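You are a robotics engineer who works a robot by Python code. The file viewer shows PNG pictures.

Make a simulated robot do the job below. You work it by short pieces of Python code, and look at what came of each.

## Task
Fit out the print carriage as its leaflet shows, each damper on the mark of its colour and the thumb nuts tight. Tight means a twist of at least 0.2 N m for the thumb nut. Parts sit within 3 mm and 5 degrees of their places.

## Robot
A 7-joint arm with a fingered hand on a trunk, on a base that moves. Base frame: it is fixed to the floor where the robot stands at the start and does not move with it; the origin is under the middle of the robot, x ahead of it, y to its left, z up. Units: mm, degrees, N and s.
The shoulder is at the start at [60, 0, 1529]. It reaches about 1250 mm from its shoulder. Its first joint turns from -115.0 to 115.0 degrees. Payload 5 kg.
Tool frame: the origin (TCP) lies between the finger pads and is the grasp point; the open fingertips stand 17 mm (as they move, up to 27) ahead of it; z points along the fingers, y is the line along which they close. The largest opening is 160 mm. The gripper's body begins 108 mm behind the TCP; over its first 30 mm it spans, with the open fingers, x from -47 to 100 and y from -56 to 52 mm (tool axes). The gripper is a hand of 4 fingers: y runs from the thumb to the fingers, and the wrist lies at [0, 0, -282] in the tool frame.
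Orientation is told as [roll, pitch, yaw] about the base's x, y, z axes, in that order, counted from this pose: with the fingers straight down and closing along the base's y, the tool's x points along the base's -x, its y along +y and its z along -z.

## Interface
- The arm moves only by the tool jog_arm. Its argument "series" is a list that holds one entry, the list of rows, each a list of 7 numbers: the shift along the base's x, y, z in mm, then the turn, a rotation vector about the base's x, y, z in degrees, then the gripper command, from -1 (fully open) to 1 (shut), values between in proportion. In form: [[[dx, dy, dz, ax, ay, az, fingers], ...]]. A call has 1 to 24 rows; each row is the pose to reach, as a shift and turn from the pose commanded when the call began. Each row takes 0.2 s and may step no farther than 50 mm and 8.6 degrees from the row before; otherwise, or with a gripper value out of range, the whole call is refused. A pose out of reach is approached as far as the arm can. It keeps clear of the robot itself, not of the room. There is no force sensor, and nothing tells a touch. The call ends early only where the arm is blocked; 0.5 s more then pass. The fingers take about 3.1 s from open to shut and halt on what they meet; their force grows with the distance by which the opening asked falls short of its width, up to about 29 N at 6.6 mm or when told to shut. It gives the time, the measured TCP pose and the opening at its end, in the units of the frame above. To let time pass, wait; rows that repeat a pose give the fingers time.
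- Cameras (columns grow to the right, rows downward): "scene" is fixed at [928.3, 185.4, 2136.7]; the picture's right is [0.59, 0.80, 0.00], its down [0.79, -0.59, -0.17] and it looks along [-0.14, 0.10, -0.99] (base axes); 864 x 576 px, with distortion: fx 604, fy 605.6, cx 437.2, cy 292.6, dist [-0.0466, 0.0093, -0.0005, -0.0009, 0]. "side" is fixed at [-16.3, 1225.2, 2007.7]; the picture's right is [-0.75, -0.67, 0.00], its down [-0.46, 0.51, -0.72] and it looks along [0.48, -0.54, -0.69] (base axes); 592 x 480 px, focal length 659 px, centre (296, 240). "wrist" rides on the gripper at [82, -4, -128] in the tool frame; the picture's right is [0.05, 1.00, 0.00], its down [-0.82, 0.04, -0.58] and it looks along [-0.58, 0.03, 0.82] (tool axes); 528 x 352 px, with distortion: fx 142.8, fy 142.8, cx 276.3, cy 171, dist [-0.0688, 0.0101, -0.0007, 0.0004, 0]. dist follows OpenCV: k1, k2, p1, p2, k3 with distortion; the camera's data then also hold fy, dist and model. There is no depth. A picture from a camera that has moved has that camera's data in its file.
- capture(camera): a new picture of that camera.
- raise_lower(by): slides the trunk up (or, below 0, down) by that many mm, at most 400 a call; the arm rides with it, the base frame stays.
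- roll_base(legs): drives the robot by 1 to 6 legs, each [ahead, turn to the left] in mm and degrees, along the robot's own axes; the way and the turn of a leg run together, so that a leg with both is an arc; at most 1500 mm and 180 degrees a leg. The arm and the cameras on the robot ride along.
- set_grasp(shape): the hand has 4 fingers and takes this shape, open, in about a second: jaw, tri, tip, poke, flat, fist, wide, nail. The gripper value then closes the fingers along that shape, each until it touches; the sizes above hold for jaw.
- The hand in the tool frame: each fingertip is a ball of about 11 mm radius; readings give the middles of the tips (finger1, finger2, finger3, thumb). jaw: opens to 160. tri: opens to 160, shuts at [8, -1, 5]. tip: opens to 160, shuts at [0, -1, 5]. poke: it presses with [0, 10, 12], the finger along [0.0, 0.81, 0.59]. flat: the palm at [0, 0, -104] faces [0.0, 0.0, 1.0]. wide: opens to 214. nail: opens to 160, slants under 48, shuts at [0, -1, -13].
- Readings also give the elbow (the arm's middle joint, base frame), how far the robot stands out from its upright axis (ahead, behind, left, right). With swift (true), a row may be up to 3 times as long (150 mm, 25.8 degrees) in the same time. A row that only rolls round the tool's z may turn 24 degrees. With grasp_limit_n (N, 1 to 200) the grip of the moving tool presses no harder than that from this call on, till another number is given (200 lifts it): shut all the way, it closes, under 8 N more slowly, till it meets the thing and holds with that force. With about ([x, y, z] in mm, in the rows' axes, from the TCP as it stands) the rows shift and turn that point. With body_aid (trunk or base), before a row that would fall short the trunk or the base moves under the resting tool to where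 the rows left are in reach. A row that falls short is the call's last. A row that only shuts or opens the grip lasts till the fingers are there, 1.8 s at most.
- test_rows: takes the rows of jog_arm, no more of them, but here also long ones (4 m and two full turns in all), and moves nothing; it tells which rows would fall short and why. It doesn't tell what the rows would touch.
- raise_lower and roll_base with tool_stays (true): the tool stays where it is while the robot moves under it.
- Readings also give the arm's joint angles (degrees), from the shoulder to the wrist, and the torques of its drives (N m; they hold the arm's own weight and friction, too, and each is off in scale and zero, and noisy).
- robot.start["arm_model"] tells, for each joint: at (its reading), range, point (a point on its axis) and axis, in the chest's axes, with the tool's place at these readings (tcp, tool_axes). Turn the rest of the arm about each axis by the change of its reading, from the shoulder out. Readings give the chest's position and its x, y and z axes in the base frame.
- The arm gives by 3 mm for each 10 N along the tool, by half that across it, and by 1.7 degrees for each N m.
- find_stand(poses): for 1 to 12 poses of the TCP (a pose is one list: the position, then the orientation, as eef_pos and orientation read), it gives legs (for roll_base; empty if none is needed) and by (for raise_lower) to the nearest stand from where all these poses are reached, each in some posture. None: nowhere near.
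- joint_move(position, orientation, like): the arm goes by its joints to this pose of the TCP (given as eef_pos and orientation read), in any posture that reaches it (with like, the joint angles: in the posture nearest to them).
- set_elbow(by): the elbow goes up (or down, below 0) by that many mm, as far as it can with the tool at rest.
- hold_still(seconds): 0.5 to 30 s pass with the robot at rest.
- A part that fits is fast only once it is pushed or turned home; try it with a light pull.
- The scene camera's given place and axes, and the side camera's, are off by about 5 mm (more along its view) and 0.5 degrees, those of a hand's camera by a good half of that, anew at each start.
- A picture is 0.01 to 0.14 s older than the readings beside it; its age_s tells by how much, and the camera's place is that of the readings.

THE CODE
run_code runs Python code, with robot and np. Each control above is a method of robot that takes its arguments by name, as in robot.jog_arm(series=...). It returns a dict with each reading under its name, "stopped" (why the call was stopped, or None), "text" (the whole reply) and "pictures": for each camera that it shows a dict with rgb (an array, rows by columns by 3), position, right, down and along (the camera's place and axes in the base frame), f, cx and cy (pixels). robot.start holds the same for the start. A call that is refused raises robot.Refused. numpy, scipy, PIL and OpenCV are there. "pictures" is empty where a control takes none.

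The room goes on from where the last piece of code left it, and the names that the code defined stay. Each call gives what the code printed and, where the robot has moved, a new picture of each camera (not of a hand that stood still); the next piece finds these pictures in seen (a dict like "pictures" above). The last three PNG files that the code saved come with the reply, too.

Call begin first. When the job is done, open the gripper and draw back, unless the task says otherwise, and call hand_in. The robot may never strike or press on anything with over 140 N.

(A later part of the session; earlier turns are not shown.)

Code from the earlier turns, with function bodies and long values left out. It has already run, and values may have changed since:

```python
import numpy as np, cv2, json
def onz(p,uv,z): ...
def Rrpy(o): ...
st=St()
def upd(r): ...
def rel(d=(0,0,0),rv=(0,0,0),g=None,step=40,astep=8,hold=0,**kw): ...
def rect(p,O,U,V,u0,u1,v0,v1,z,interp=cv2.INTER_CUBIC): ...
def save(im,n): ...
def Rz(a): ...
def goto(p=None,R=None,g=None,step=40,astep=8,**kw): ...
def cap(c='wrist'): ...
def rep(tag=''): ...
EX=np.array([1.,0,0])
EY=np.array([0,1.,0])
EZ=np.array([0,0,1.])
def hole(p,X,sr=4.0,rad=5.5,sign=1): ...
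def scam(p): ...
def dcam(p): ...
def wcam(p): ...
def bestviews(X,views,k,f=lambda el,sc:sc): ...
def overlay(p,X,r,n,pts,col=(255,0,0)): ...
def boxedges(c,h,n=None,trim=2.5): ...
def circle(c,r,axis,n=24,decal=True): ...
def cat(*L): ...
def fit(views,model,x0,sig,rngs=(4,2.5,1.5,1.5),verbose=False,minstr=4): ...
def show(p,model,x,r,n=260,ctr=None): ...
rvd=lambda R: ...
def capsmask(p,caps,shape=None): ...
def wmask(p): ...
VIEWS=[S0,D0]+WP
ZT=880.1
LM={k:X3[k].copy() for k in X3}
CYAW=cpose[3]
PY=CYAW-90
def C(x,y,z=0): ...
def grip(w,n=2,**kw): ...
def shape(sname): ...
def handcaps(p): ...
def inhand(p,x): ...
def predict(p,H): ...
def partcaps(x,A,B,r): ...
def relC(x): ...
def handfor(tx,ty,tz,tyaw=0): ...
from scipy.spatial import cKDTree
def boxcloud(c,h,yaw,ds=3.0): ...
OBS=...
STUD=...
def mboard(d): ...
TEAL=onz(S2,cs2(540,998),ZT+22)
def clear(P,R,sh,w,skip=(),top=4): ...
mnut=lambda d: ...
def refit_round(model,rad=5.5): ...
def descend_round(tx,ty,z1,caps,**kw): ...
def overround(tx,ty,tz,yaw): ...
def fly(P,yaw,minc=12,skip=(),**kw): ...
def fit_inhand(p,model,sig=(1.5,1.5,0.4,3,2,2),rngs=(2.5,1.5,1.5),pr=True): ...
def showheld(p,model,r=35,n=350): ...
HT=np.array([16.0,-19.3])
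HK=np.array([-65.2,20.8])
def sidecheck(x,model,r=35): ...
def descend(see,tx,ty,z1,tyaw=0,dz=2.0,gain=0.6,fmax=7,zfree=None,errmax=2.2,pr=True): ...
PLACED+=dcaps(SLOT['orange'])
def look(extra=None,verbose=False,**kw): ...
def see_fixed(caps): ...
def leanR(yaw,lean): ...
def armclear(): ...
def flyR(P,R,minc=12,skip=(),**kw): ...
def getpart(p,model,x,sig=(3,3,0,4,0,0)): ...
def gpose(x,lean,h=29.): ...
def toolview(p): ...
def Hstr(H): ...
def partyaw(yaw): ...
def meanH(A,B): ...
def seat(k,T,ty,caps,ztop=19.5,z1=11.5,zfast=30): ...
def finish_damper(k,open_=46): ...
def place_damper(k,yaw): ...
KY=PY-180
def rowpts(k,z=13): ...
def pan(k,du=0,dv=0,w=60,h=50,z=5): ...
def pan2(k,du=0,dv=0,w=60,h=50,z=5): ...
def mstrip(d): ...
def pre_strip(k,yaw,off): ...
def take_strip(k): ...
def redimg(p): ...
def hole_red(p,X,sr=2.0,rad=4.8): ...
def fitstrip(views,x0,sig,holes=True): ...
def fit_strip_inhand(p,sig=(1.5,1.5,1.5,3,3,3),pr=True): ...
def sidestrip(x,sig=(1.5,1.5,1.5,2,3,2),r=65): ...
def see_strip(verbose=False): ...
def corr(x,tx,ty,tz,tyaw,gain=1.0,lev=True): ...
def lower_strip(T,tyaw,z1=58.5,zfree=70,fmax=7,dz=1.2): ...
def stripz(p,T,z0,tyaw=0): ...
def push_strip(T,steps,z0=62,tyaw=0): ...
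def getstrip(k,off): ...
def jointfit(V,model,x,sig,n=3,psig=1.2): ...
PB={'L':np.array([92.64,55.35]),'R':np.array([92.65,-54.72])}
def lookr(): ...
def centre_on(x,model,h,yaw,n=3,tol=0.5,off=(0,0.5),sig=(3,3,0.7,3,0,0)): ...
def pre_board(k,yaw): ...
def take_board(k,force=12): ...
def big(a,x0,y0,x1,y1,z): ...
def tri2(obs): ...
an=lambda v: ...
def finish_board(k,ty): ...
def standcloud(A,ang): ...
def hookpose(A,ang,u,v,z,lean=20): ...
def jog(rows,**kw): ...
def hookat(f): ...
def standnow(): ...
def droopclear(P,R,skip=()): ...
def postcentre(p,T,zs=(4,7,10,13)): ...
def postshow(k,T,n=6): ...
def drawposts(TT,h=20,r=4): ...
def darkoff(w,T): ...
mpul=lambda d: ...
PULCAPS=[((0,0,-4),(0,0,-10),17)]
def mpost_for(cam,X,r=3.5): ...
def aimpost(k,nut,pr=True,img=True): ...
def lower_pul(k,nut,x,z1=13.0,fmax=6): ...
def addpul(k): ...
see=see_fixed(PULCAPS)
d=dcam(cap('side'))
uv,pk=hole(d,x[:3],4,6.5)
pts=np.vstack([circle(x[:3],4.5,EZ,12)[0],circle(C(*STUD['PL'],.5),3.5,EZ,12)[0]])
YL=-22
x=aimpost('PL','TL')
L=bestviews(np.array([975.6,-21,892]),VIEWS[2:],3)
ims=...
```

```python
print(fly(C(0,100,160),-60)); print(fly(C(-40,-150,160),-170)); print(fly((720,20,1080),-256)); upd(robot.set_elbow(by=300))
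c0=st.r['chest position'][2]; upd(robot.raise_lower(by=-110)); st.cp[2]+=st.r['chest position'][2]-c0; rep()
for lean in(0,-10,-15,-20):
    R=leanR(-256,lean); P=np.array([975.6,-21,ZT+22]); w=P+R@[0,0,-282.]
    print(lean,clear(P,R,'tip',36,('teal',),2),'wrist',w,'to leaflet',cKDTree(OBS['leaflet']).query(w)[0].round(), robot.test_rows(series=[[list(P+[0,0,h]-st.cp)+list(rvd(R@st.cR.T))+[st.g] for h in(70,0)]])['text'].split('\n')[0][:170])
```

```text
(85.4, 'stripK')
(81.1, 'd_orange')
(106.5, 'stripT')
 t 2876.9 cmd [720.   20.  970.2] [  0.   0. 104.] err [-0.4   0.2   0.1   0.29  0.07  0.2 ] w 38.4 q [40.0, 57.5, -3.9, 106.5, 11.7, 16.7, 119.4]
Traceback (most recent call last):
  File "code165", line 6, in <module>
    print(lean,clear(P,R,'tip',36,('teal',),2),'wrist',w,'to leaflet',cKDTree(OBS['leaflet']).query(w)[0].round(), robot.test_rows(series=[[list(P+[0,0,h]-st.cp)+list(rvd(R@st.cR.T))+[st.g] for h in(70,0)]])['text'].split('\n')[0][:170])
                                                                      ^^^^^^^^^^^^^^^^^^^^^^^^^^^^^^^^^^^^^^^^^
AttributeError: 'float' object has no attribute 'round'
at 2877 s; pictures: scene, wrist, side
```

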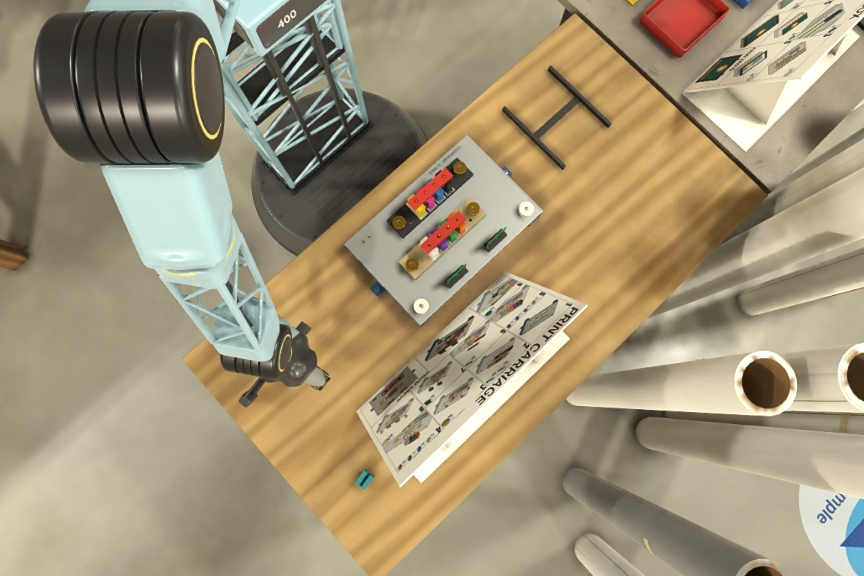

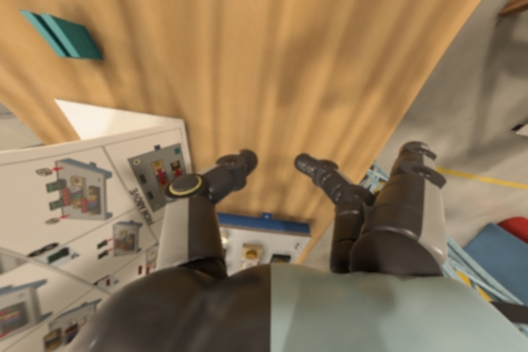

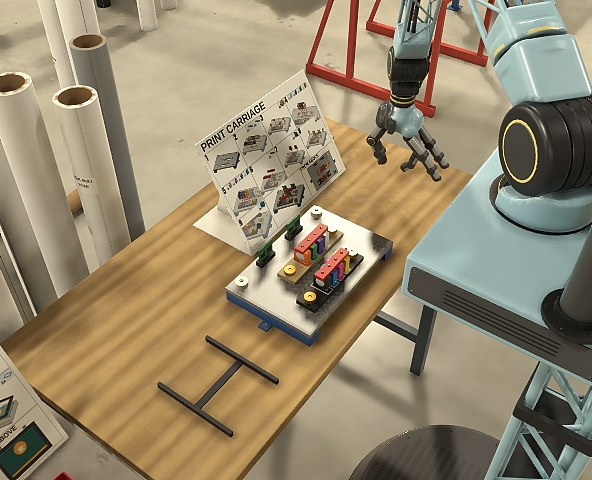

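```python
for lean in(0,-10,-15,-20):
    R=leanR(-256,lean); P=np.array([975.6,-21,ZT+22]); w=P+R@[0,0,-282.]
    print(lean,clear(P,R,'tip',36,('teal',),2),'wrist',w,'to leaflet',round(cKDTree(OBS['leaflet']).query(w)[0]), robot.test_rows(series=[[list(P+[0,0,h]-st.cp)+list(rvd(R@st.cR.T))+[st.g] for h in(70,0)]])['text'].split('\n')[0][:170])
print(st.r['chest position'],st.r['elbow'],st.r['text'].split('joints allow')[1][:60] if 'joints allow' in st.r['text'] else '')
```

```text
0 [(17.6, 'leaflet'), (256.9, 'plate')] wrist [ 975.6  -21.  1184.1] to leaflet 94 every row is in reach
-10 [(42.0, 'leaflet'), (261.7, 'plate')] wrist [ 987.45  -68.51 1179.82] to leaflet 133 every row is in reach
-15 [(54.1, 'leaflet'), (263.5, 'plate')] wrist [ 993.26  -91.82 1174.49] to leaflet 153 every row is in reach
-20 [(57.2, 'leaflet'), (265.5, 'plate')] wrist [ 998.93 -114.58 1167.09] to leaflet 174 every row is in reach
[165.6, 375.0, 1448.5] [598.4, 139.2, 1684.6]
at 2877 s; pictures: scene, wrist, side
```

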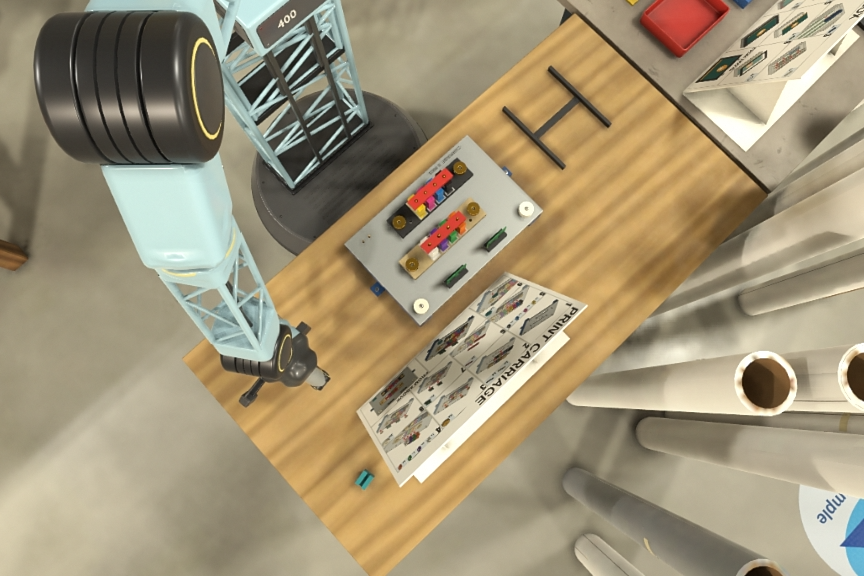

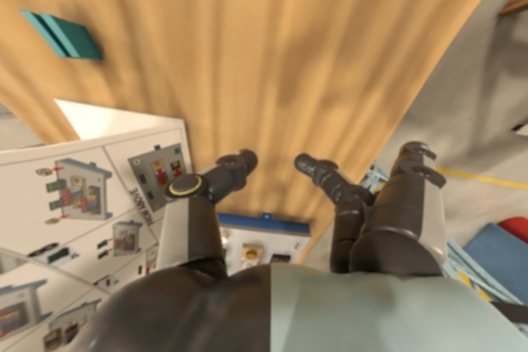

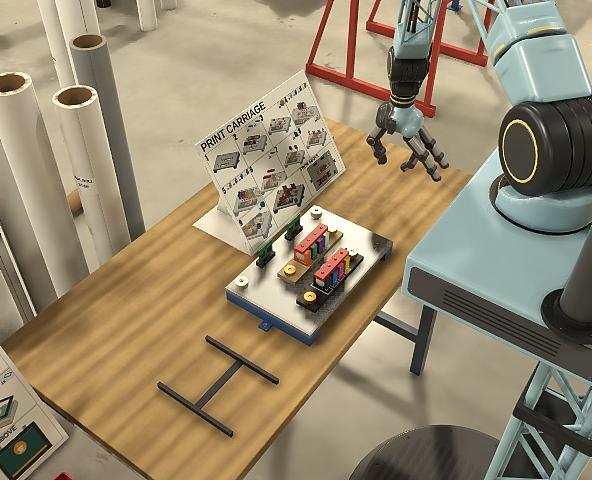

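```python
st.lean=-10; YS=-256; RS=leanR(YS,st.lean); VT=[]
grip(44,2,grasp_limit_n=6)
for P,yw in [((800,-50,960),YS),((880,-45,945),YS),((930,-30,945),YS+25),((985,-60,950),YS),((975,-25,950),YS)]:
    R=leanR(yw,st.lean); print(flyR(P,R,minc=15,step=25)); VT.append(lookr())
st.yaw=YS
TD=[24,30,26,8,14]
def mteal(d):
    w,L,h,sw,sd=d if len(d) else TD; a=(w-sw)/2
    B=[((s_*(sw+a)/2,0,h/2),(a/2,L/2,h/2)) for s_ in(-1,1)]+[((0,0,(h-sd)/2),(w/2-.01,L/2-.01,(h-sd)/2))]
    E=boxedges((0,0,h/2),(w/2,L/2,h/2),(0,6,6)); L2=[E]
    for sy in(-1,1):
        xs=np.array([-9,-7,7,9.]); L2.append([np.c_[xs*w/24,np.full(4,sy*L/2),np.full(4,h)],np.tile(EX,(4,1)),np.tile(EZ,(4,1)),np.tile(sy*EY,(4,1))])
        xs=np.linspace(-w/2+2.5,w/2-2.5,6); L2.append([np.c_[xs,np.full(6,sy*L/2),np.zeros(6)],np.tile(EX,(6,1)),np.tile(-EZ,(6,1)),np.tile(sy*EY,(6,1))])
    for sx in(-1,1):
        ys=np.linspace(-L/2+2.5,L/2-2.5,6); L2.append([np.c_[np.full(6,sx*sw/2),ys,np.full(6,h)],np.tile(EY,(6,1)),np.tile(EZ,(6,1)),np.tile(EZ,(6,1))])
    return cat(*L2)
xt,V2=jointfit(VT[1:],mteal,np.r_[975.6,-21,ZT,13.5,0,0,TD],[3,3,0,4,0,0,2,2,3,1.5,0],n=4)
ims=[show(wcam(p),mteal,xt,30,350) for p in V2]; save(np.hstack(ims),'a.png'); rep()
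```

```text
((86.3, 'leaflet'), [(205, 'leaflet'), (688, 'tubes')])
((43.4, 'teal'), [(145, 'leaflet'), (642, 'tubes')])
((22.1, 'teal'), [(96, 'leaflet'), (594, 'tubes')])
((23.9, 'teal'), [(122, 'leaflet'), (604, 'tubes')])
((29.0, 'teal'), [(96, 'leaflet'), (585, 'tubes')])
[975.55 -22.53 880.1   16.28   0.     0.    23.56  28.81  26.67   5.57  14.  ] [(62, 0.2), (50, 0.09), (50, 0.14), (50, 0.13)] sd [0.07 0.16 0.   0.39 0.   0.   0.15 0.3  0.25 0.22 0.  ] [array([-0.2, -0.7, -0.5]), array([-0.6,  0.3, -0.2]), array([0.2, 0.4, 0.9]), array([0.6, 0.1, 0.3])]
 t 2883.9 cmd [975. -25. 950.] [  0. -10. 104.] err [ 0.    0.7  -1.3   0.05 -0.19  0.07] w 43.7 q [36.9, 81.7, -1.9, 47.3, 10.9, 58.2, 129.2]
at 2884 s; pictures: scene, wrist, side, a.png
```

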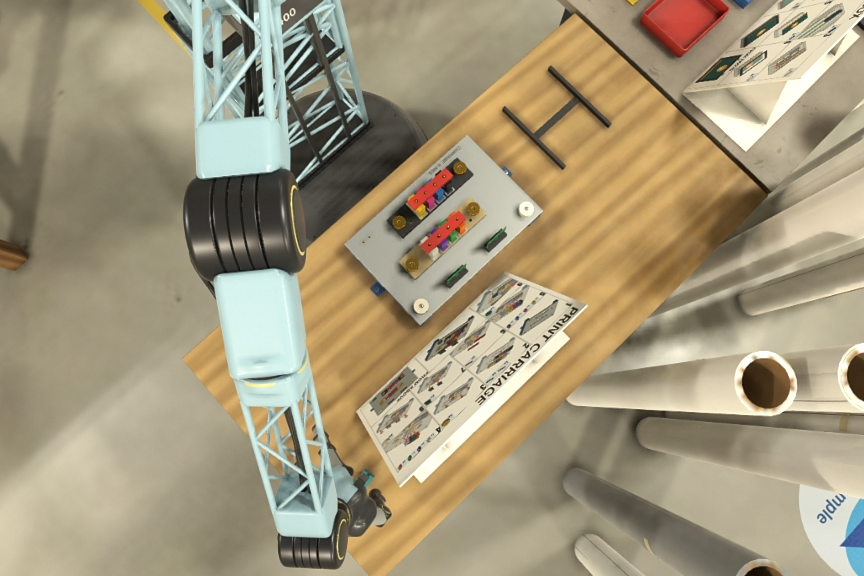

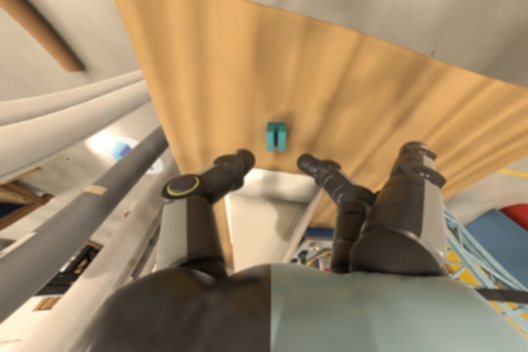

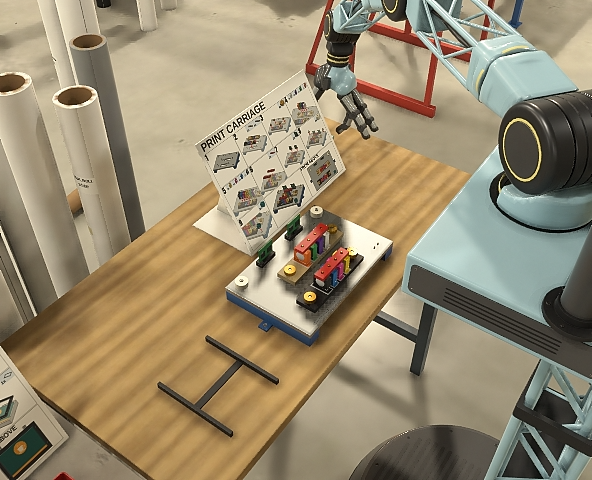

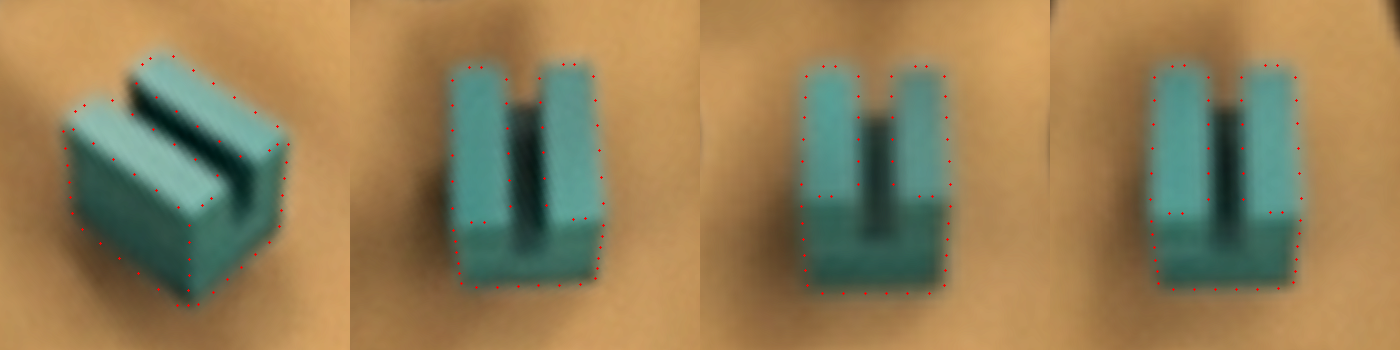

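```python
TD=[23.7,29.0,26.7,5.7,14]; xs_=xt[:6].copy(); st.z0=ZT; YS=xs_[3]+90-360; RS=leanR(YS,st.lean); grip(37,2,grasp_limit_n=6)
goto(xs_[:3]+[0,0,58],RS,step=8); st.yaw=YS
xs_=centre_on(xs_,mteal,55,YS,n=2,tol=0.6,off=(0.9,0.3)); print(clear(xs_[:3]+[0,0,23],RS,'tip',37,('teal',),2)); rel((0,0,-28),step=8)
xs_=centre_on(xs_,mteal,23.5,YS,n=3,tol=0.5,off=(0.9,0.3)); st.H=inhand(st.p,xs_); print('before',Hstr(st.H)); ims=[showheld(st.p,mteal,30,350)]
grip(0,3,grasp_limit_n=6); grip(0,1,grasp_limit_n=14); p=look(); st.H=fit_inhand(p,mteal,(1.5,1.5,0.2,3,0.5,0.5)); ims.append(showheld(p,mteal,30,350)); print(p['r']['fingertips'])
rel((0,0,24),step=8); OBS.pop('teal'); p=look(); st.H=fit_inhand(p,mteal); ims.append(showheld(p,mteal,30,350)); save(np.hstack(ims),'a.png'); print(armclear())
```

```text
centre [975.81 -22.48 879.83  16.38] left [ 0.13  0.14 -0.01] [(50, 0.15)] [0.22 0.48 0.63 0.89]
[(43.5, 'leaflet'), (268.2, 'plate')]
centre [975.45 -22.89 880.07  16.7 ] left [ 0.3  -0.45  0.44] [(50, 0.13)] [0.24 0.61 0.59 0.81]
before [  0.39  -0.46 -23.06 -89.57   0.     0.  ]
in hand [  1.3    0.73 -23.06 -89.26   0.04  -0.05] [(35, 0.19)] sd [0.38 0.27 0.2  1.02 0.5  0.47] w 18.0
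[[30.7, 97.5, 3.8], [0.0, 19.7, 6.7], [-30.0, 95.7, 3.6], [0.1, -21.1, 3.8]]
in hand [  1.68   0.83 -23.06 -89.29   0.15   0.02] [(35, 0.09)] sd [0.51 0.44 0.38 1.09 1.91 1.03] w 18.0
[(84, 'leaflet'), (579, 'tubes')]
at 2893 s; pictures: scene, wrist, side, a.png
```

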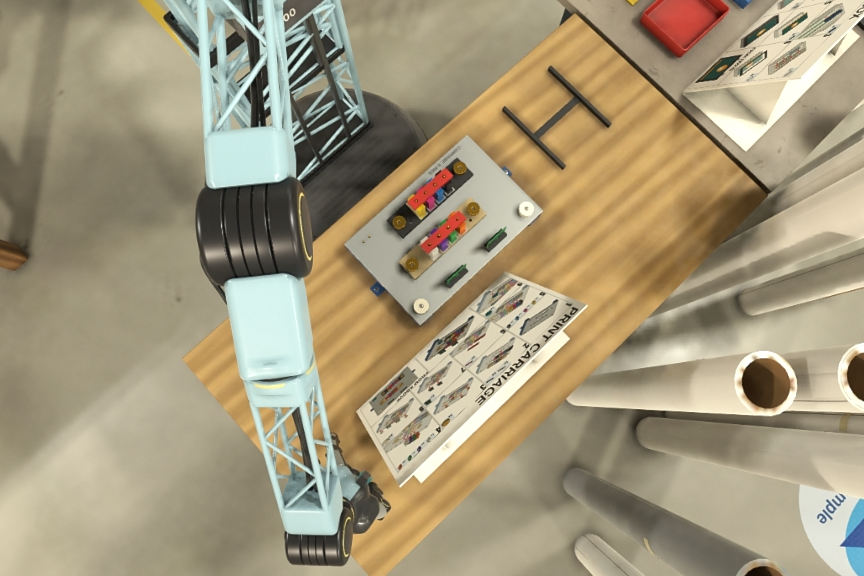

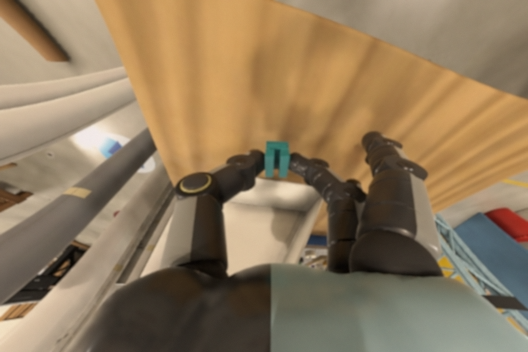

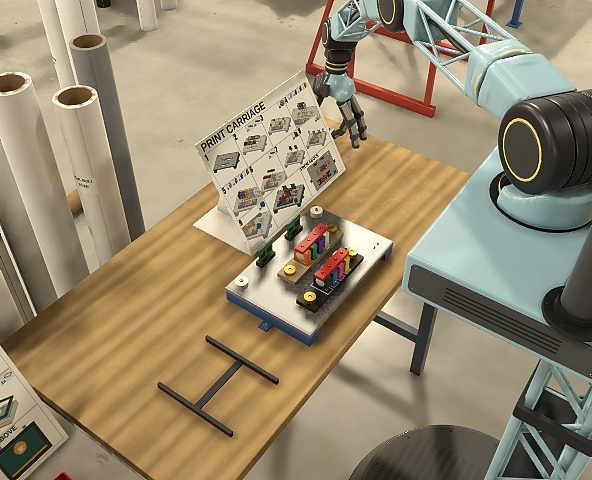

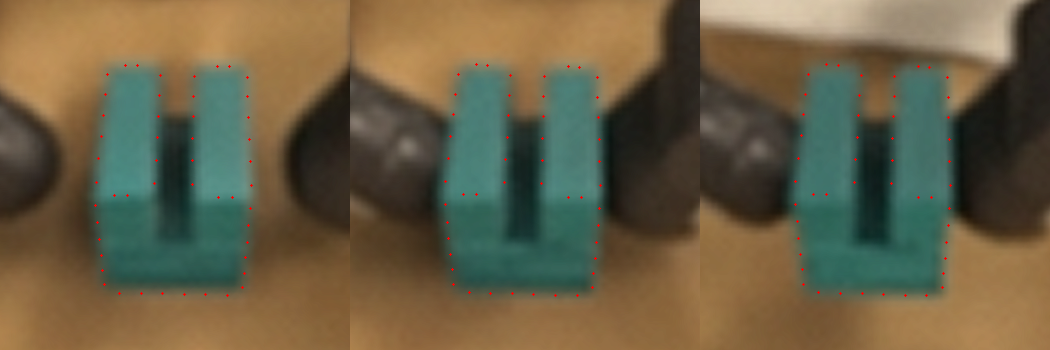

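```python
SP=np.array([-90.17,-134.48]); TCAPS=[((0,-7,8),(0,7,8),16),((0,-7,18),(0,7,18),16)]
print(flyR((960,-45,965),RS,step=20)); print(flyR((850,-50,975),RS,step=30)); print(flyR((700,20,990),RS,step=35))
c0=st.r['chest position'][2]; upd(robot.raise_lower(by=110)); st.cp[2]+=st.r['chest position'][2]-c0; upd(robot.set_elbow(by=300)); rep()
YS=KY; RS=leanR(KY,st.lean); ty=partyaw(KY); print(ty)
print(flyR(C(*SP,120),RS,step=30)); st.yaw=KY; upd(robot.set_elbow(by=300)); p=look(verbose=True); H0=st.H; st.H=fit_inhand(p,mteal)
P,R=handfor(*SP,0.5,ty); print(clear(P,R,'tip',37,('plate','bpins'),3),droopclear(P,R))
goto(*handfor(*SP,50,ty),step=15); see=see_fixed(TCAPS); x=see(True); print(relC(x)); x2=sidecheck(x,mteal,35); rep()
```

```text
((47.8, 'leaflet'), [(123, 'leaflet'), (606, 'tubes')])
((67.8, 'leaflet'), [(177, 'leaflet'), (663, 'tubes')])
((76.0, 'leaflet'), [(267, 'leaflet'), (690, 'tubes')])
 t 2900.3 cmd [ 700.    20.  1099.4] [  0.   -10.   106.28] err [ 1.5   1.2  -1.4  -0.15  0.16 -0.04] w 18.0 q [47.5, 57.4, 1.3, 103.4, 9.2, 27.8, 115.3]
0
((92.6, 'studKR'), [(365, 'leaflet'), (621, 'tubes')])
loc [ 0.75  1.09 -1.37  0.21  0.29  0.15] sd [0.5  0.51 0.69] edges 39 0.03 pts 2 0.07 | read [ 0.03  1.8  -2.63]
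in hand [  1.39   0.83 -23.09 -89.75   0.72   0.52] [(35, 0.19)] sd [0.51 0.55 0.38 1.15 1.83 1.24] w 18.0
[(35.7, 'headT'), (42.7, 'headK'), (43.7, 'studTR')] (57.9, 'plate')
loc [ 1.09  1.02 -1.71  0.24  0.09  0.23] sd [0.35 0.4  0.69] edges 44 0.07 pts 1 0.02 | read [ 2.    0.22 -1.75]
[ -89.   -133.5    48.3     0.23    0.24    0.06]
multi [ -88.6  -133.73   49.07   -0.01    0.4    -0.85] [(36, 0.16), (37, 0.3), (0, 0)]
 t 2906.6 cmd [590.9  260.78 991.85] [-0.53 -9.28 96.23] err [ 2.    0.22 -1.75  0.23 -0.05  0.16] w 18.0 q [37.6, 66.6, 5.9, 127.8, -16.6, -9.7, 161.8]
at 2907 s; pictures: scene, wrist, side, a.png
```

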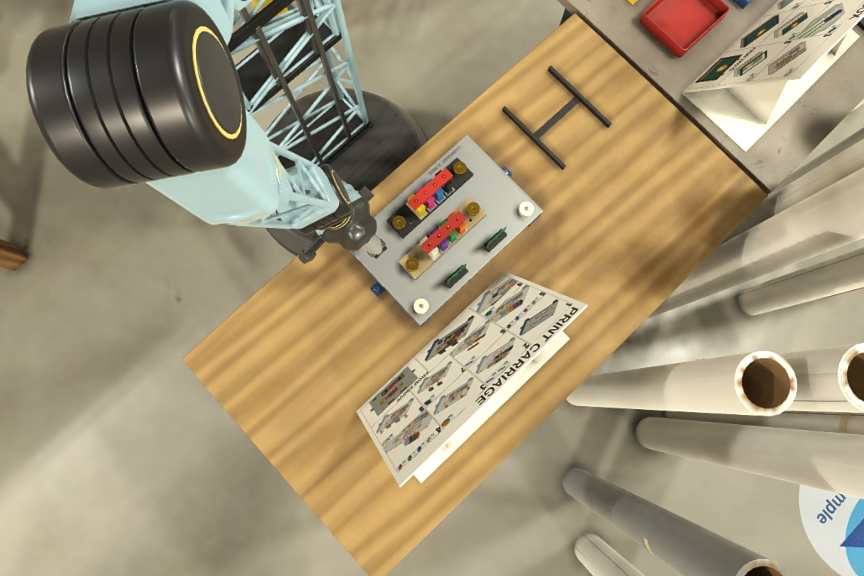

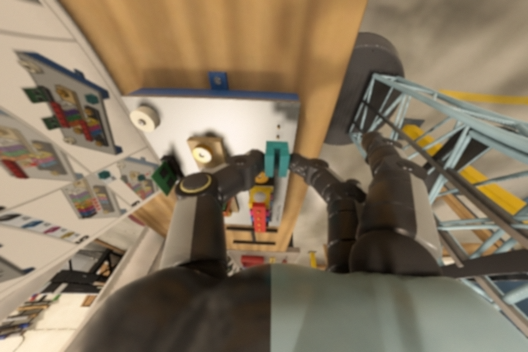

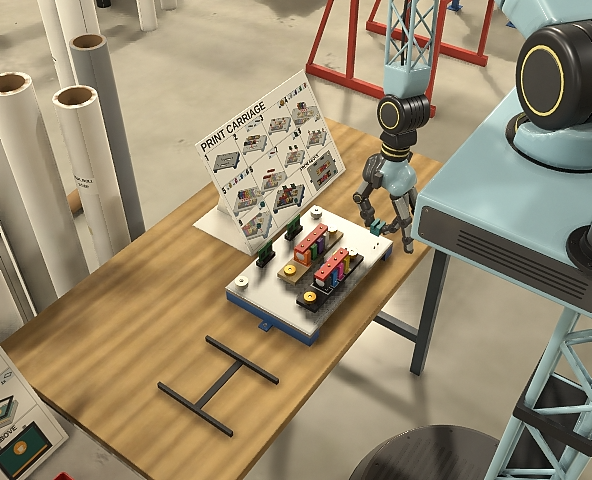

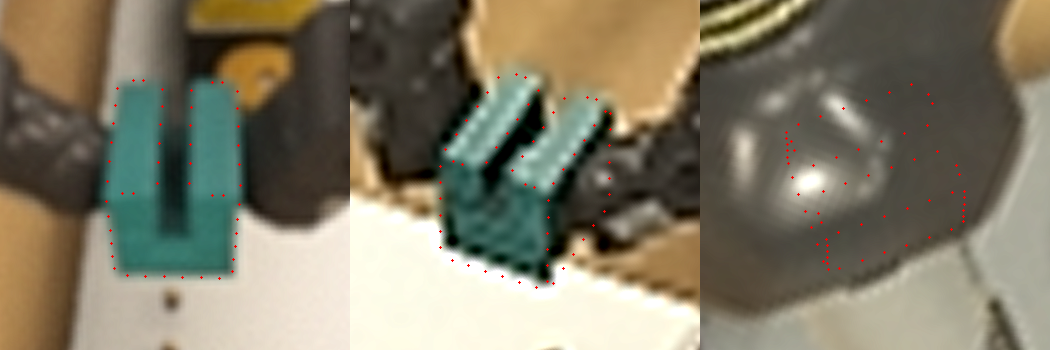

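```python
st.H=meanH(st.H,inhand(st.p,x2))
x=see(); d,a=corr(x,*SP,28,ty,0.9); rel(d,a,step=10); descend(see,*SP,15,tyaw=ty,dz=3,pr=True); x=see(True); print(relC(x)); x2=sidecheck(x,mteal,35)
LM.pop('Ss1',None); LM.pop('Ss2',None)
dd=dcam(cap('side')); xs=fit([(dd,capsmask(dd,handcaps(st.p)[:-1]))],mteal,x,[3,3,0,0,0,0],rngs=(2,1.5,1.2)); print('side only',relC(xs),st.fitinfo)
```

```text
(-0.4 -0.7 z24.5 F0 e0.0) (0.1 -0.4 z21.9 F2 e0.4) (0.2 -0.2 z18.7 F-2 e0.2) (0.1 -0.1 z15.4 F1 e-0.1) (0.0 -0.0 z15.3 F-0 e0.2)
loc [ 1.53  0.17 -2.01  0.15  0.18  0.2 ] sd [0.42 1.49 0.78] edges 46 0.04 pts 0 0 | read [ 0.61  0.1  -2.84]
[ -90.19 -134.5    15.27    0.13    0.07   -0.07]
multi [ -90.06 -135.06   15.07   -0.02    0.07   -0.44] [(36, 0.18), (36, 0.28), (0, 0)]
side only [ -90.61 -135.16   15.27    0.13    0.07   -0.07] [(36, 0.19)]
at 2910 s; pictures: scene, wrist, side, a.png
```

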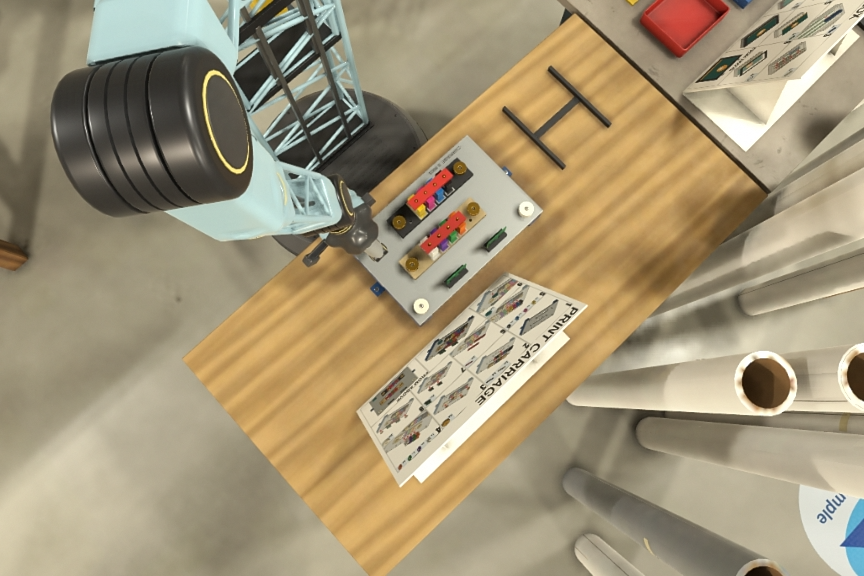

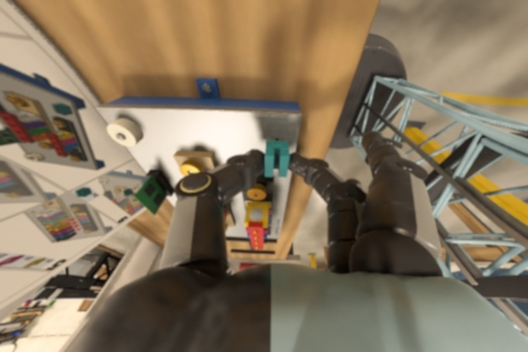

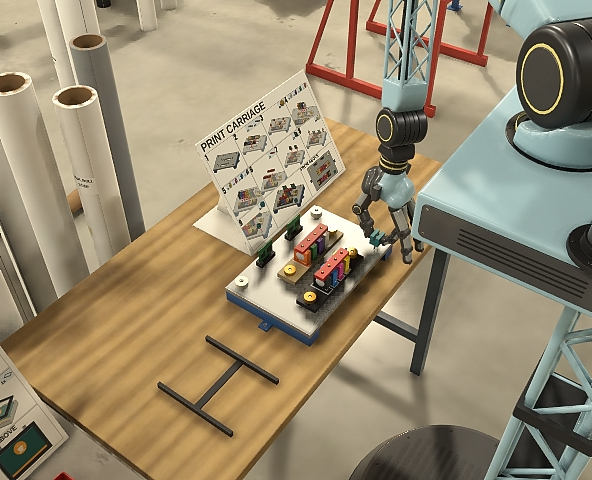

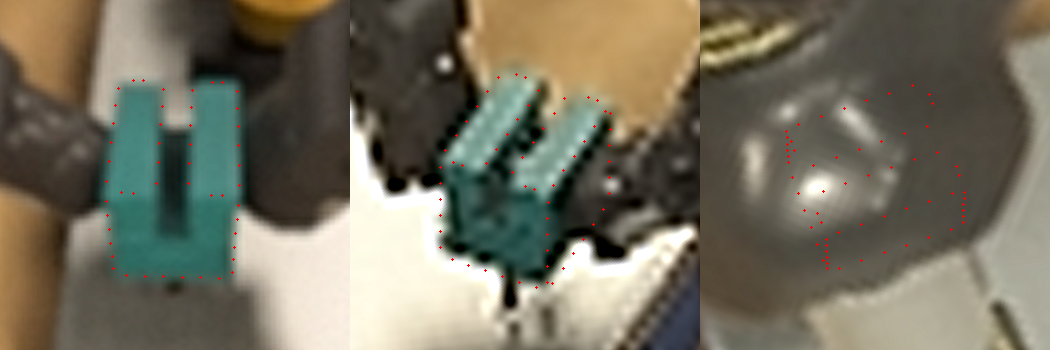

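```python
def see_teal(verbose=False):
    x=see_fixed(TCAPS)(verbose); p=st.p; dd=dcam(cap('side')); xs=fit([(dd,capsmask(dd,handcaps(p)[:-1]))],mteal,x,[3,3,0,0,0,0],rngs=(2,1.5,1.2))
    r_=x[:3]+[0,0,13]-dd['position']; M=np.c_[np.eye(2),-r_[:2]/r_[2]]/0.4; sd=np.maximum(p['locsd'][:3],0.35)
    e=np.linalg.lstsq(np.vstack([M,np.diag(1/sd)]),np.r_[(xs[:2]-x[:2])/0.4,0,0,0],rcond=None)[0]; p['vp']=p['vp']+e; p['y'][:3]+=e
    return predict(p,st.H)
print(relC(see_teal()))
descend(see_teal,*SP,11.5,tyaw=ty,dz=1.2,pr=True)
descend(see_teal,*SP,-0.5,tyaw=ty,dz=1.0,zfree=9.5,fmax=8,errmax=2.2); x=predict(st.p,st.H); print('stop at',relC(x)); x2=sidecheck(x,mteal,35)
```

```text
[ -90.42 -135.23   15.18    0.12    0.07   -0.07]
(0.7 -0.4 z14.3 F0 e0.0) (0.6 0.3 z12.3 F-2 e-0.8) (0.1 1.0 z10.9 F-2 e-1.4)
(-0.3 1.0 z11.4 F0 e0.0) (-1.0 -0.3 z10.0 F-1 e-0.4) (0.1 0.2 z9.1 F-1 e-0.2) (0.1 -0.2 z8.0 F-1 e-0.4) (0.0 -0.2 z7.9 F-2 e0.6) (0.1 0.1 z6.5 F-0 e0.2) (-0.1 -0.6 z5.6 F-1 e0.3) (-0.2 -0.2 z4.9 F0 e0.6) (-0.1 -0.2 z3.2 F-2 e-0.1) (-0.5 -0.1 z2.6 F-1 e0.3) (-0.6 0.6 z1.6 F0 e0.2) (-0.8 0.0 z0.5 F1 e0.1) (-0.6 -0.3 z0.0 F-0 e0.6) (0.0 0.0 z0.2 F-1 e1.3) (0.0 -0.3 z-0.0 F1 e1.8) (0.2 -0.5 z-0.4 F-1 e1.9)
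stop at [ -90.   -134.95   -0.39   -0.13    0.07   -0.22]
multi [ -89.49 -134.58   -0.12   -0.04    1.16   -1.1 ] [(36, 0.15), (38, 0.22), (0, 0)]
at 2919 s; pictures: scene, wrist, side, a.png
```

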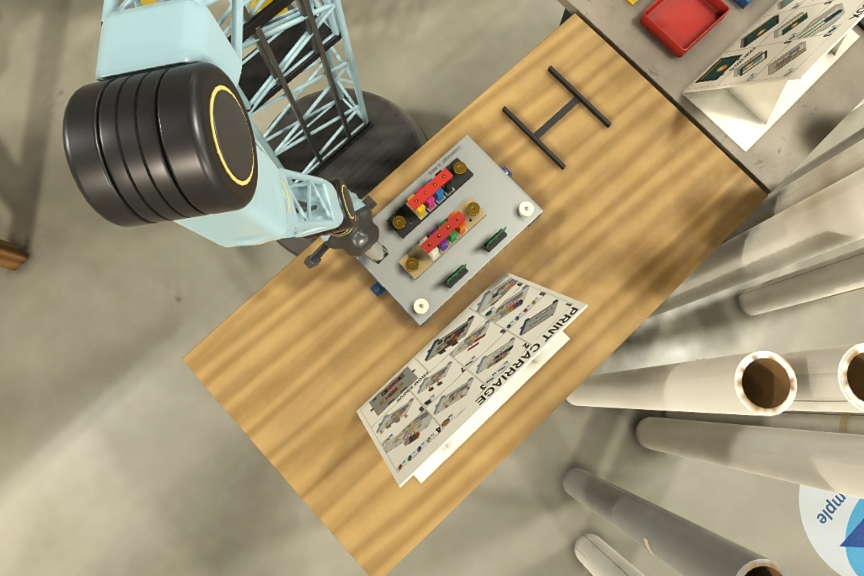

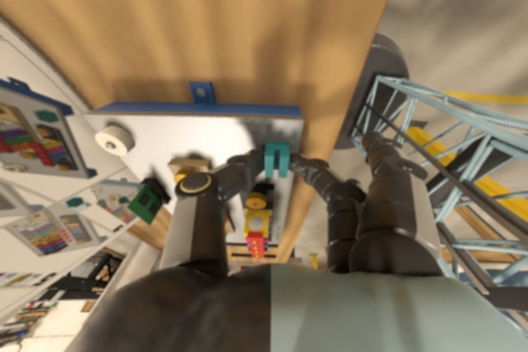

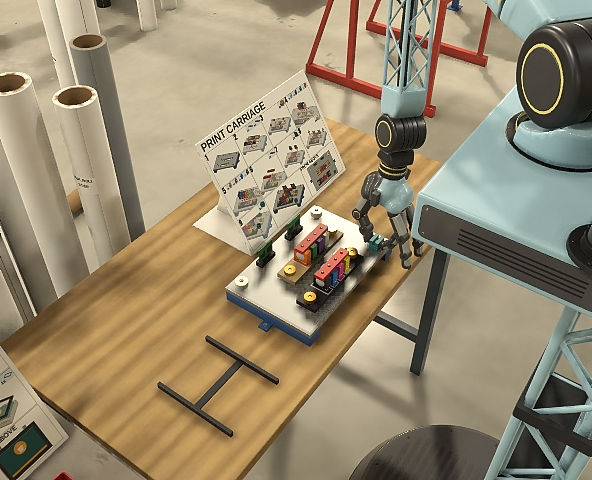

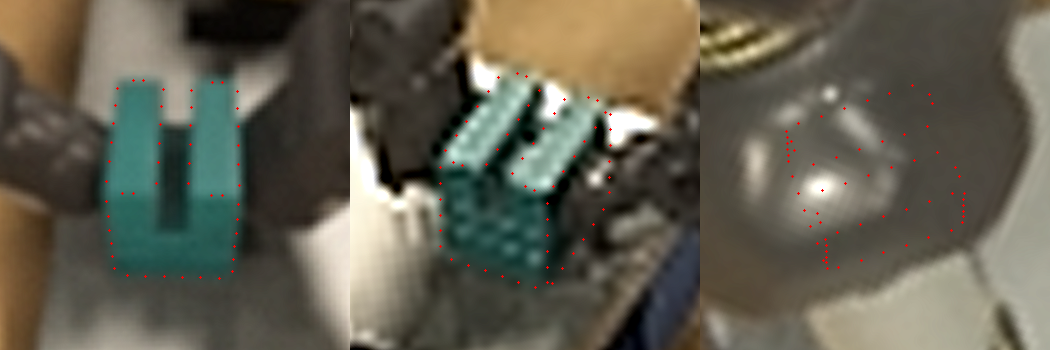

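```python
grip(0,1,grasp_limit_n=22); rel((0,0,-3),step=1.3); x=see_teal(); print('pushed',relC(x),st.p['y'][2]); rel((0,0,4.6),step=1.5); grip(37,2,grasp_limit_n=10); rel((0,0,45),step=10)
xT=np.r_[C(*SP,0.5),CYAW,0,0]
for c in TCAPS: PLACED.extend(partcaps(xT,*c))
OBS['sensor']=boxcloud(C(*SP,14),np.array([12,15,13.5]),CYAW)
p=look(verbose=True); x2=sidecheck(xT,mteal,35)
rel((0,0,70),step=25); st.lean=0; goto(st.cp,KY); st.yaw=KY
```

```text
pushed [ -90.05 -135.41   -1.03    0.29    0.12   -0.38] 2.5034578960096123
loc [ 0.34  0.04 -1.31  0.22  0.16  0.46] sd [0.47 1.49 0.78] edges 54 0.06 pts 0 0 | read [ 0.76  0.19 -1.32]
multi [ -90.45 -134.13    0.63   -0.65    0.64   -0.05] [(50, 0.21), (62, 0.2), (0, 0)]
at 2926 s; pictures: scene, wrist, side, a.png
```

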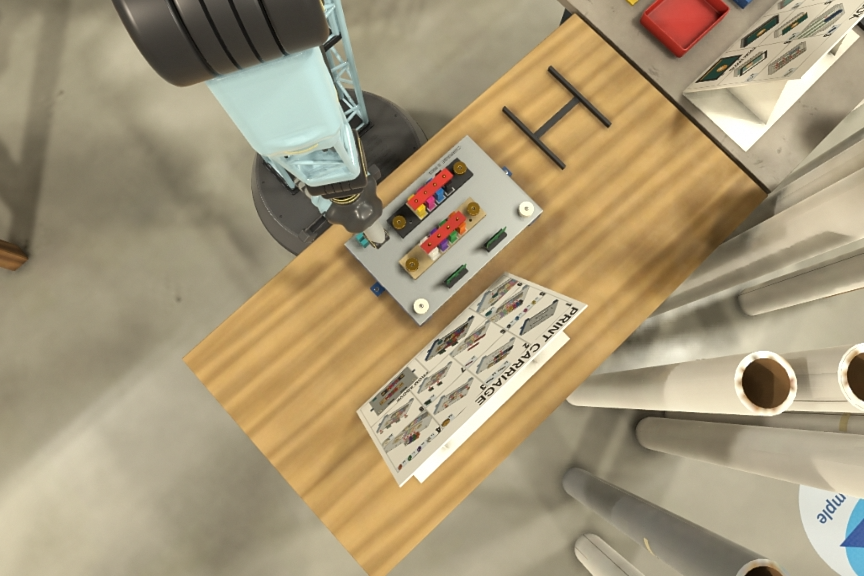

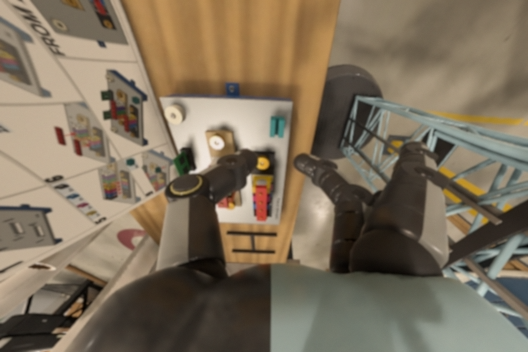

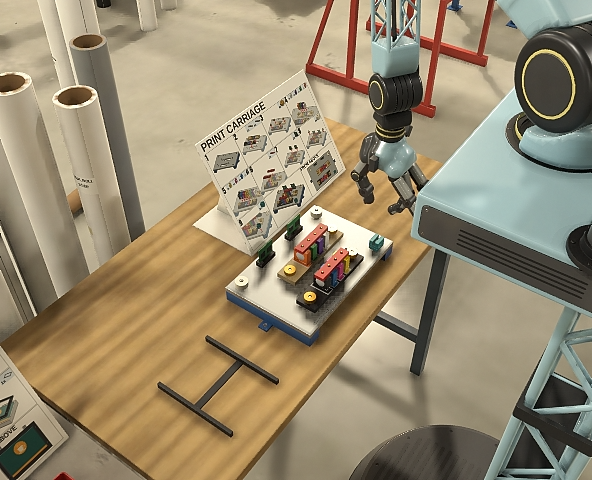

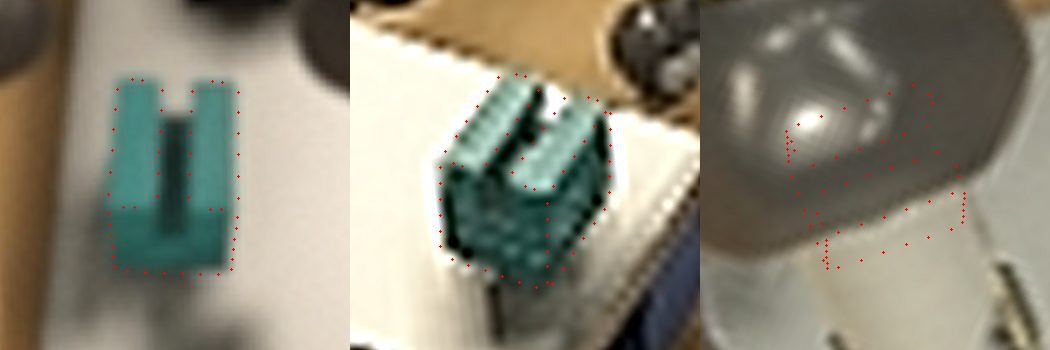

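```python
grip(90,2,grasp_limit_n=200); FV=[]
print(fly(C(-60,-60,150),-170)); FV.append(look()); print(fly(C(-40,0,150),PY)); FV.append(look()); print(fly(C(-20,0,130),6.4)); upd(robot.set_elbow(by=300)); FV.append(look())
print(fly(C(40,0,115),6.4)); FV.append(look()); print(fly(C(-40,20,140),6.4))
for P,yw,lean in [((-105,60,110),-35,-40),((-105,-40,110),45,-40)]:
    R=leanR(yw,lean); t=robot.test_rows(series=[[list(C(*P)-st.cp)+list(rvd(R@st.cR.T))+[st.g]]])['text'].split('\n')[0]; print(t)
    if t.startswith('every'): print(flyR(C(*P),R,minc=15,step=25)); FV.append(look(verbose=True))
    print(flyR(C(-40,20,140),Rrpy([0,0,6.4]),minc=15,step=25))
st.yaw=6.4
save(np.hstack([overlay(wcam(p),C(-35,0,40),95,700,np.zeros((0,3))) for p in FV[4:]]),'a.png')
```

```text
(68.0, 'stripK')
(70.4, 'd_pink')
(55.7, 'stripT')
(37.7, 'stripT')
(40.2, 'stripT')
every row is in reach
((40.5, 'stripK'), [(480, 'leaflet'), (522, 'tubes')])
loc [ 0.32  0.55 -1.18  0.34 -0.04  0.16] sd [1.35 0.57 0.73] edges 46 0.08 pts 0 0 | read [ 0.64  0.48 -1.73]
((41.2, 'stripK'), [(333, 'leaflet'), (515, 'tubes')])
every row is in reach
((51.4, 'stripK'), [(420, 'leaflet'), (557, 'tubes')])
loc [-0.51  0.27 -0.15  0.22  0.15 -0.17] sd [1.42 0.61 0.61] edges 38 0.09 pts 0 0 | read [ 0.7   0.36 -1.03]
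((51.4, 'stripK'), [(333, 'leaflet'), (515, 'tubes')])
at 2949 s; pictures: scene, wrist, side, a.png
```

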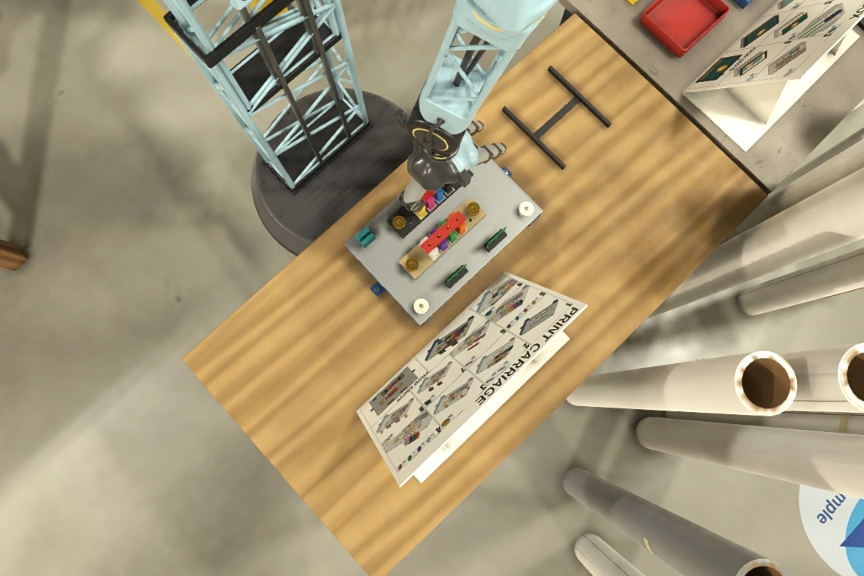

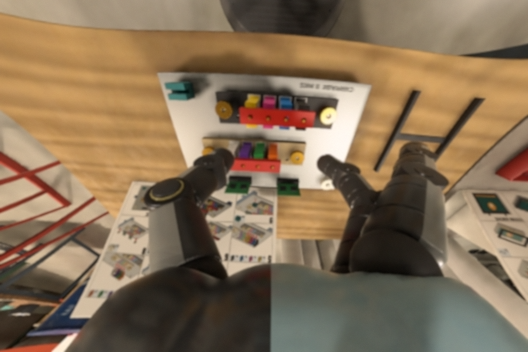

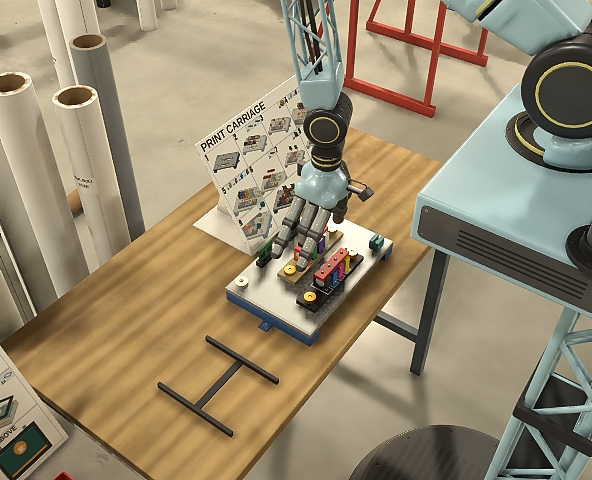

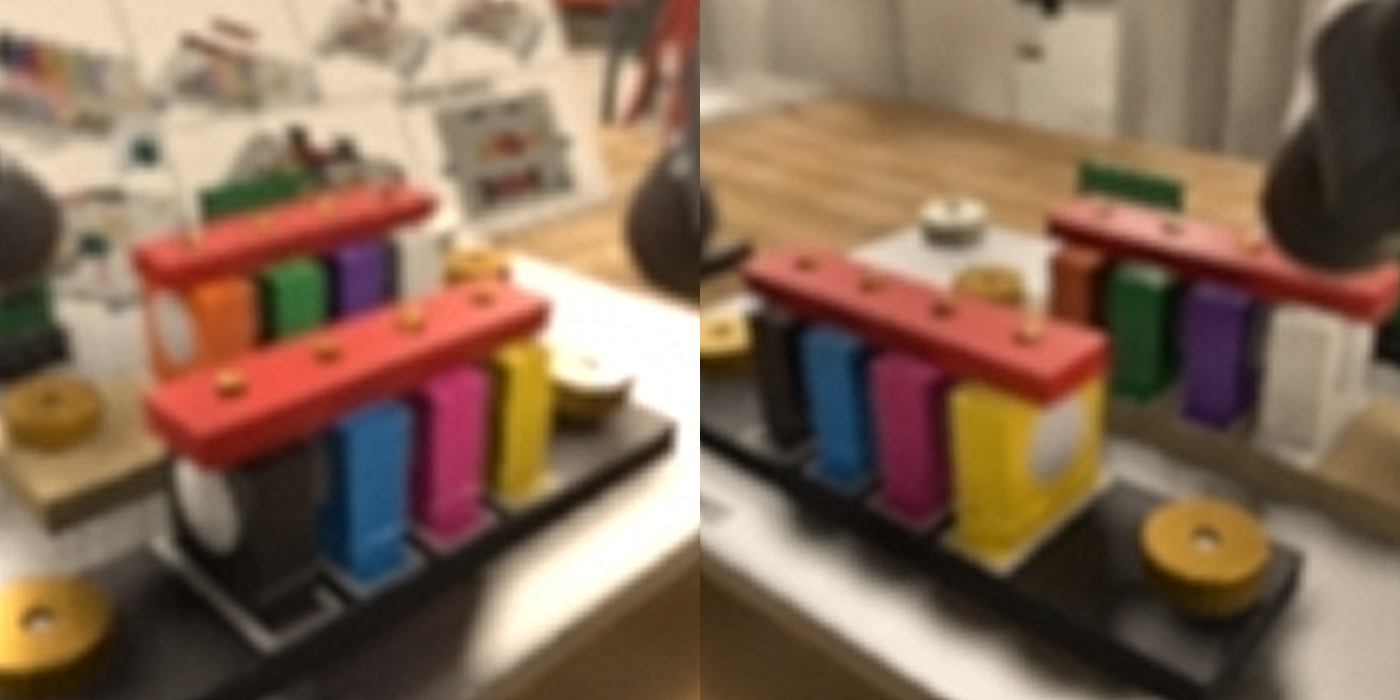

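```python
goto(C(-40,20,260),6.4,step=35); print(fly((600,720,1250),6.4)); shape('jaw'); upd(robot.hold_still(seconds=2))
sF=scam(cap('scene')); dF=dcam(cap('side')); VW=[(wcam(p),wmask(p)) for p in FV[:4]]+[(sF,None),(dF,None)]
def rp(n,x,T): c=relC(x); print('%-9s dxy %s z %.1f yaw %.1f tilt %s'%(n,np.round(c[:2]-np.array(T),1),c[2],(c[3]+90)%180-90,np.round(c[4:6],1)))
for n,T in[('stripT',HT),('stripK',HK)]: rp(n,fit([(redimg(c),m_) for c,m_ in VW],mstrip,np.r_[C(*T,60.3),CYAW,0,0],(2,2,2,3,3,1),rngs=(2,1.5,1.2)),T)
for k in PB: rp('board'+k,fit(VW,mboard,np.r_[C(*PB[k],.5),CYAW,0,0],(2,2,2,3,3,3),rngs=(2,1.5,1.2)),PB[k])
for k in('PL','PR'): rp('pul'+k,fit(VW,mpul,np.r_[C(*STUD[k],14),CYAW,0,0],(2,2,2,0,3,3),rngs=(2,1.5,1.2)),STUD[k])
rp('sensor',fit(VW,mteal,xT,(2,2,2,3,3,3),rngs=(2,1.5,1.2)),SP)
for k in('TL','TR','KL','KR'): rp('nut'+k,fit(VW,mnut,np.r_[C(*STUD[k],27),CYAW,0,0],(2,2,2,0,2,2),rngs=(2,1.5,1.2)),STUD[k])
save(np.hstack([robot.start['pictures']['scene']['rgb'],sF['rgb']]),'b.png')
top=rect(sF,C(0,0,30),-Rz(CYAW)[:,1],Rz(CYAW)[:,0],-210,210,-140,140,1.8); A_=pan2('A',0,15,75,50); h=min(top.shape[0],A_.shape[0]); save(np.hstack([top[:h],A_[:h]]),'a.png'); rep()
```

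```text
(184.9, 'stripK')
stripT    dxy [ 0.5 -0.5] z 61.1 yaw 0.0 tilt [ 0.4 -1.8]
stripK    dxy [-0.2  0.5] z 61.5 yaw -0.2 tilt [-0.3  0.9]
boardL    dxy [ 0.  -0.4] z 2.2 yaw -0.5 tilt [-0.1 -1.1]
boardR    dxy [-0.4  0.2] z 3.0 yaw -0.4 tilt [-0.9 -0.9]
pulPL     dxy [-0.3 -0.6] z 15.1 yaw 0.0 tilt [ 0.5 -1.2]
pulPR     dxy [-0.9  0.7] z 15.9 yaw 0.0 tilt [-1.9 -0.7]
sensor    dxy [-0.6 -0.1] z 1.3 yaw -0.2 tilt [-1.4  0.8]
nutTL     dxy [-0.3  0.4] z 27.5 yaw 0.0 tilt [ 0.7 -0.3]
nutTR     dxy [-0.3  0.9] z 27.9 yaw 0.0 tilt [-0.4 -0.6]
nutKL     dxy [-0. -0.] z 27.0 yaw 0.0 tilt [0.6 1.2]
nutKR     dxy [0.2 0.9] z 27.6 yaw 0.0 tilt [-1.6  0.9]
 t 2955.6 cmd [ 600.  720. 1250.] [0.  0.  6.4] err [ 1.5  -0.3  -0.7  -0.09 -0.11  0.1 ] w 159.9 q [-30.4, 34.2, 5.5, 127.2, -9.5, 19.0, -45.6]
at 2956 s; pictures: scene, wrist, side, b.png, a.png
```

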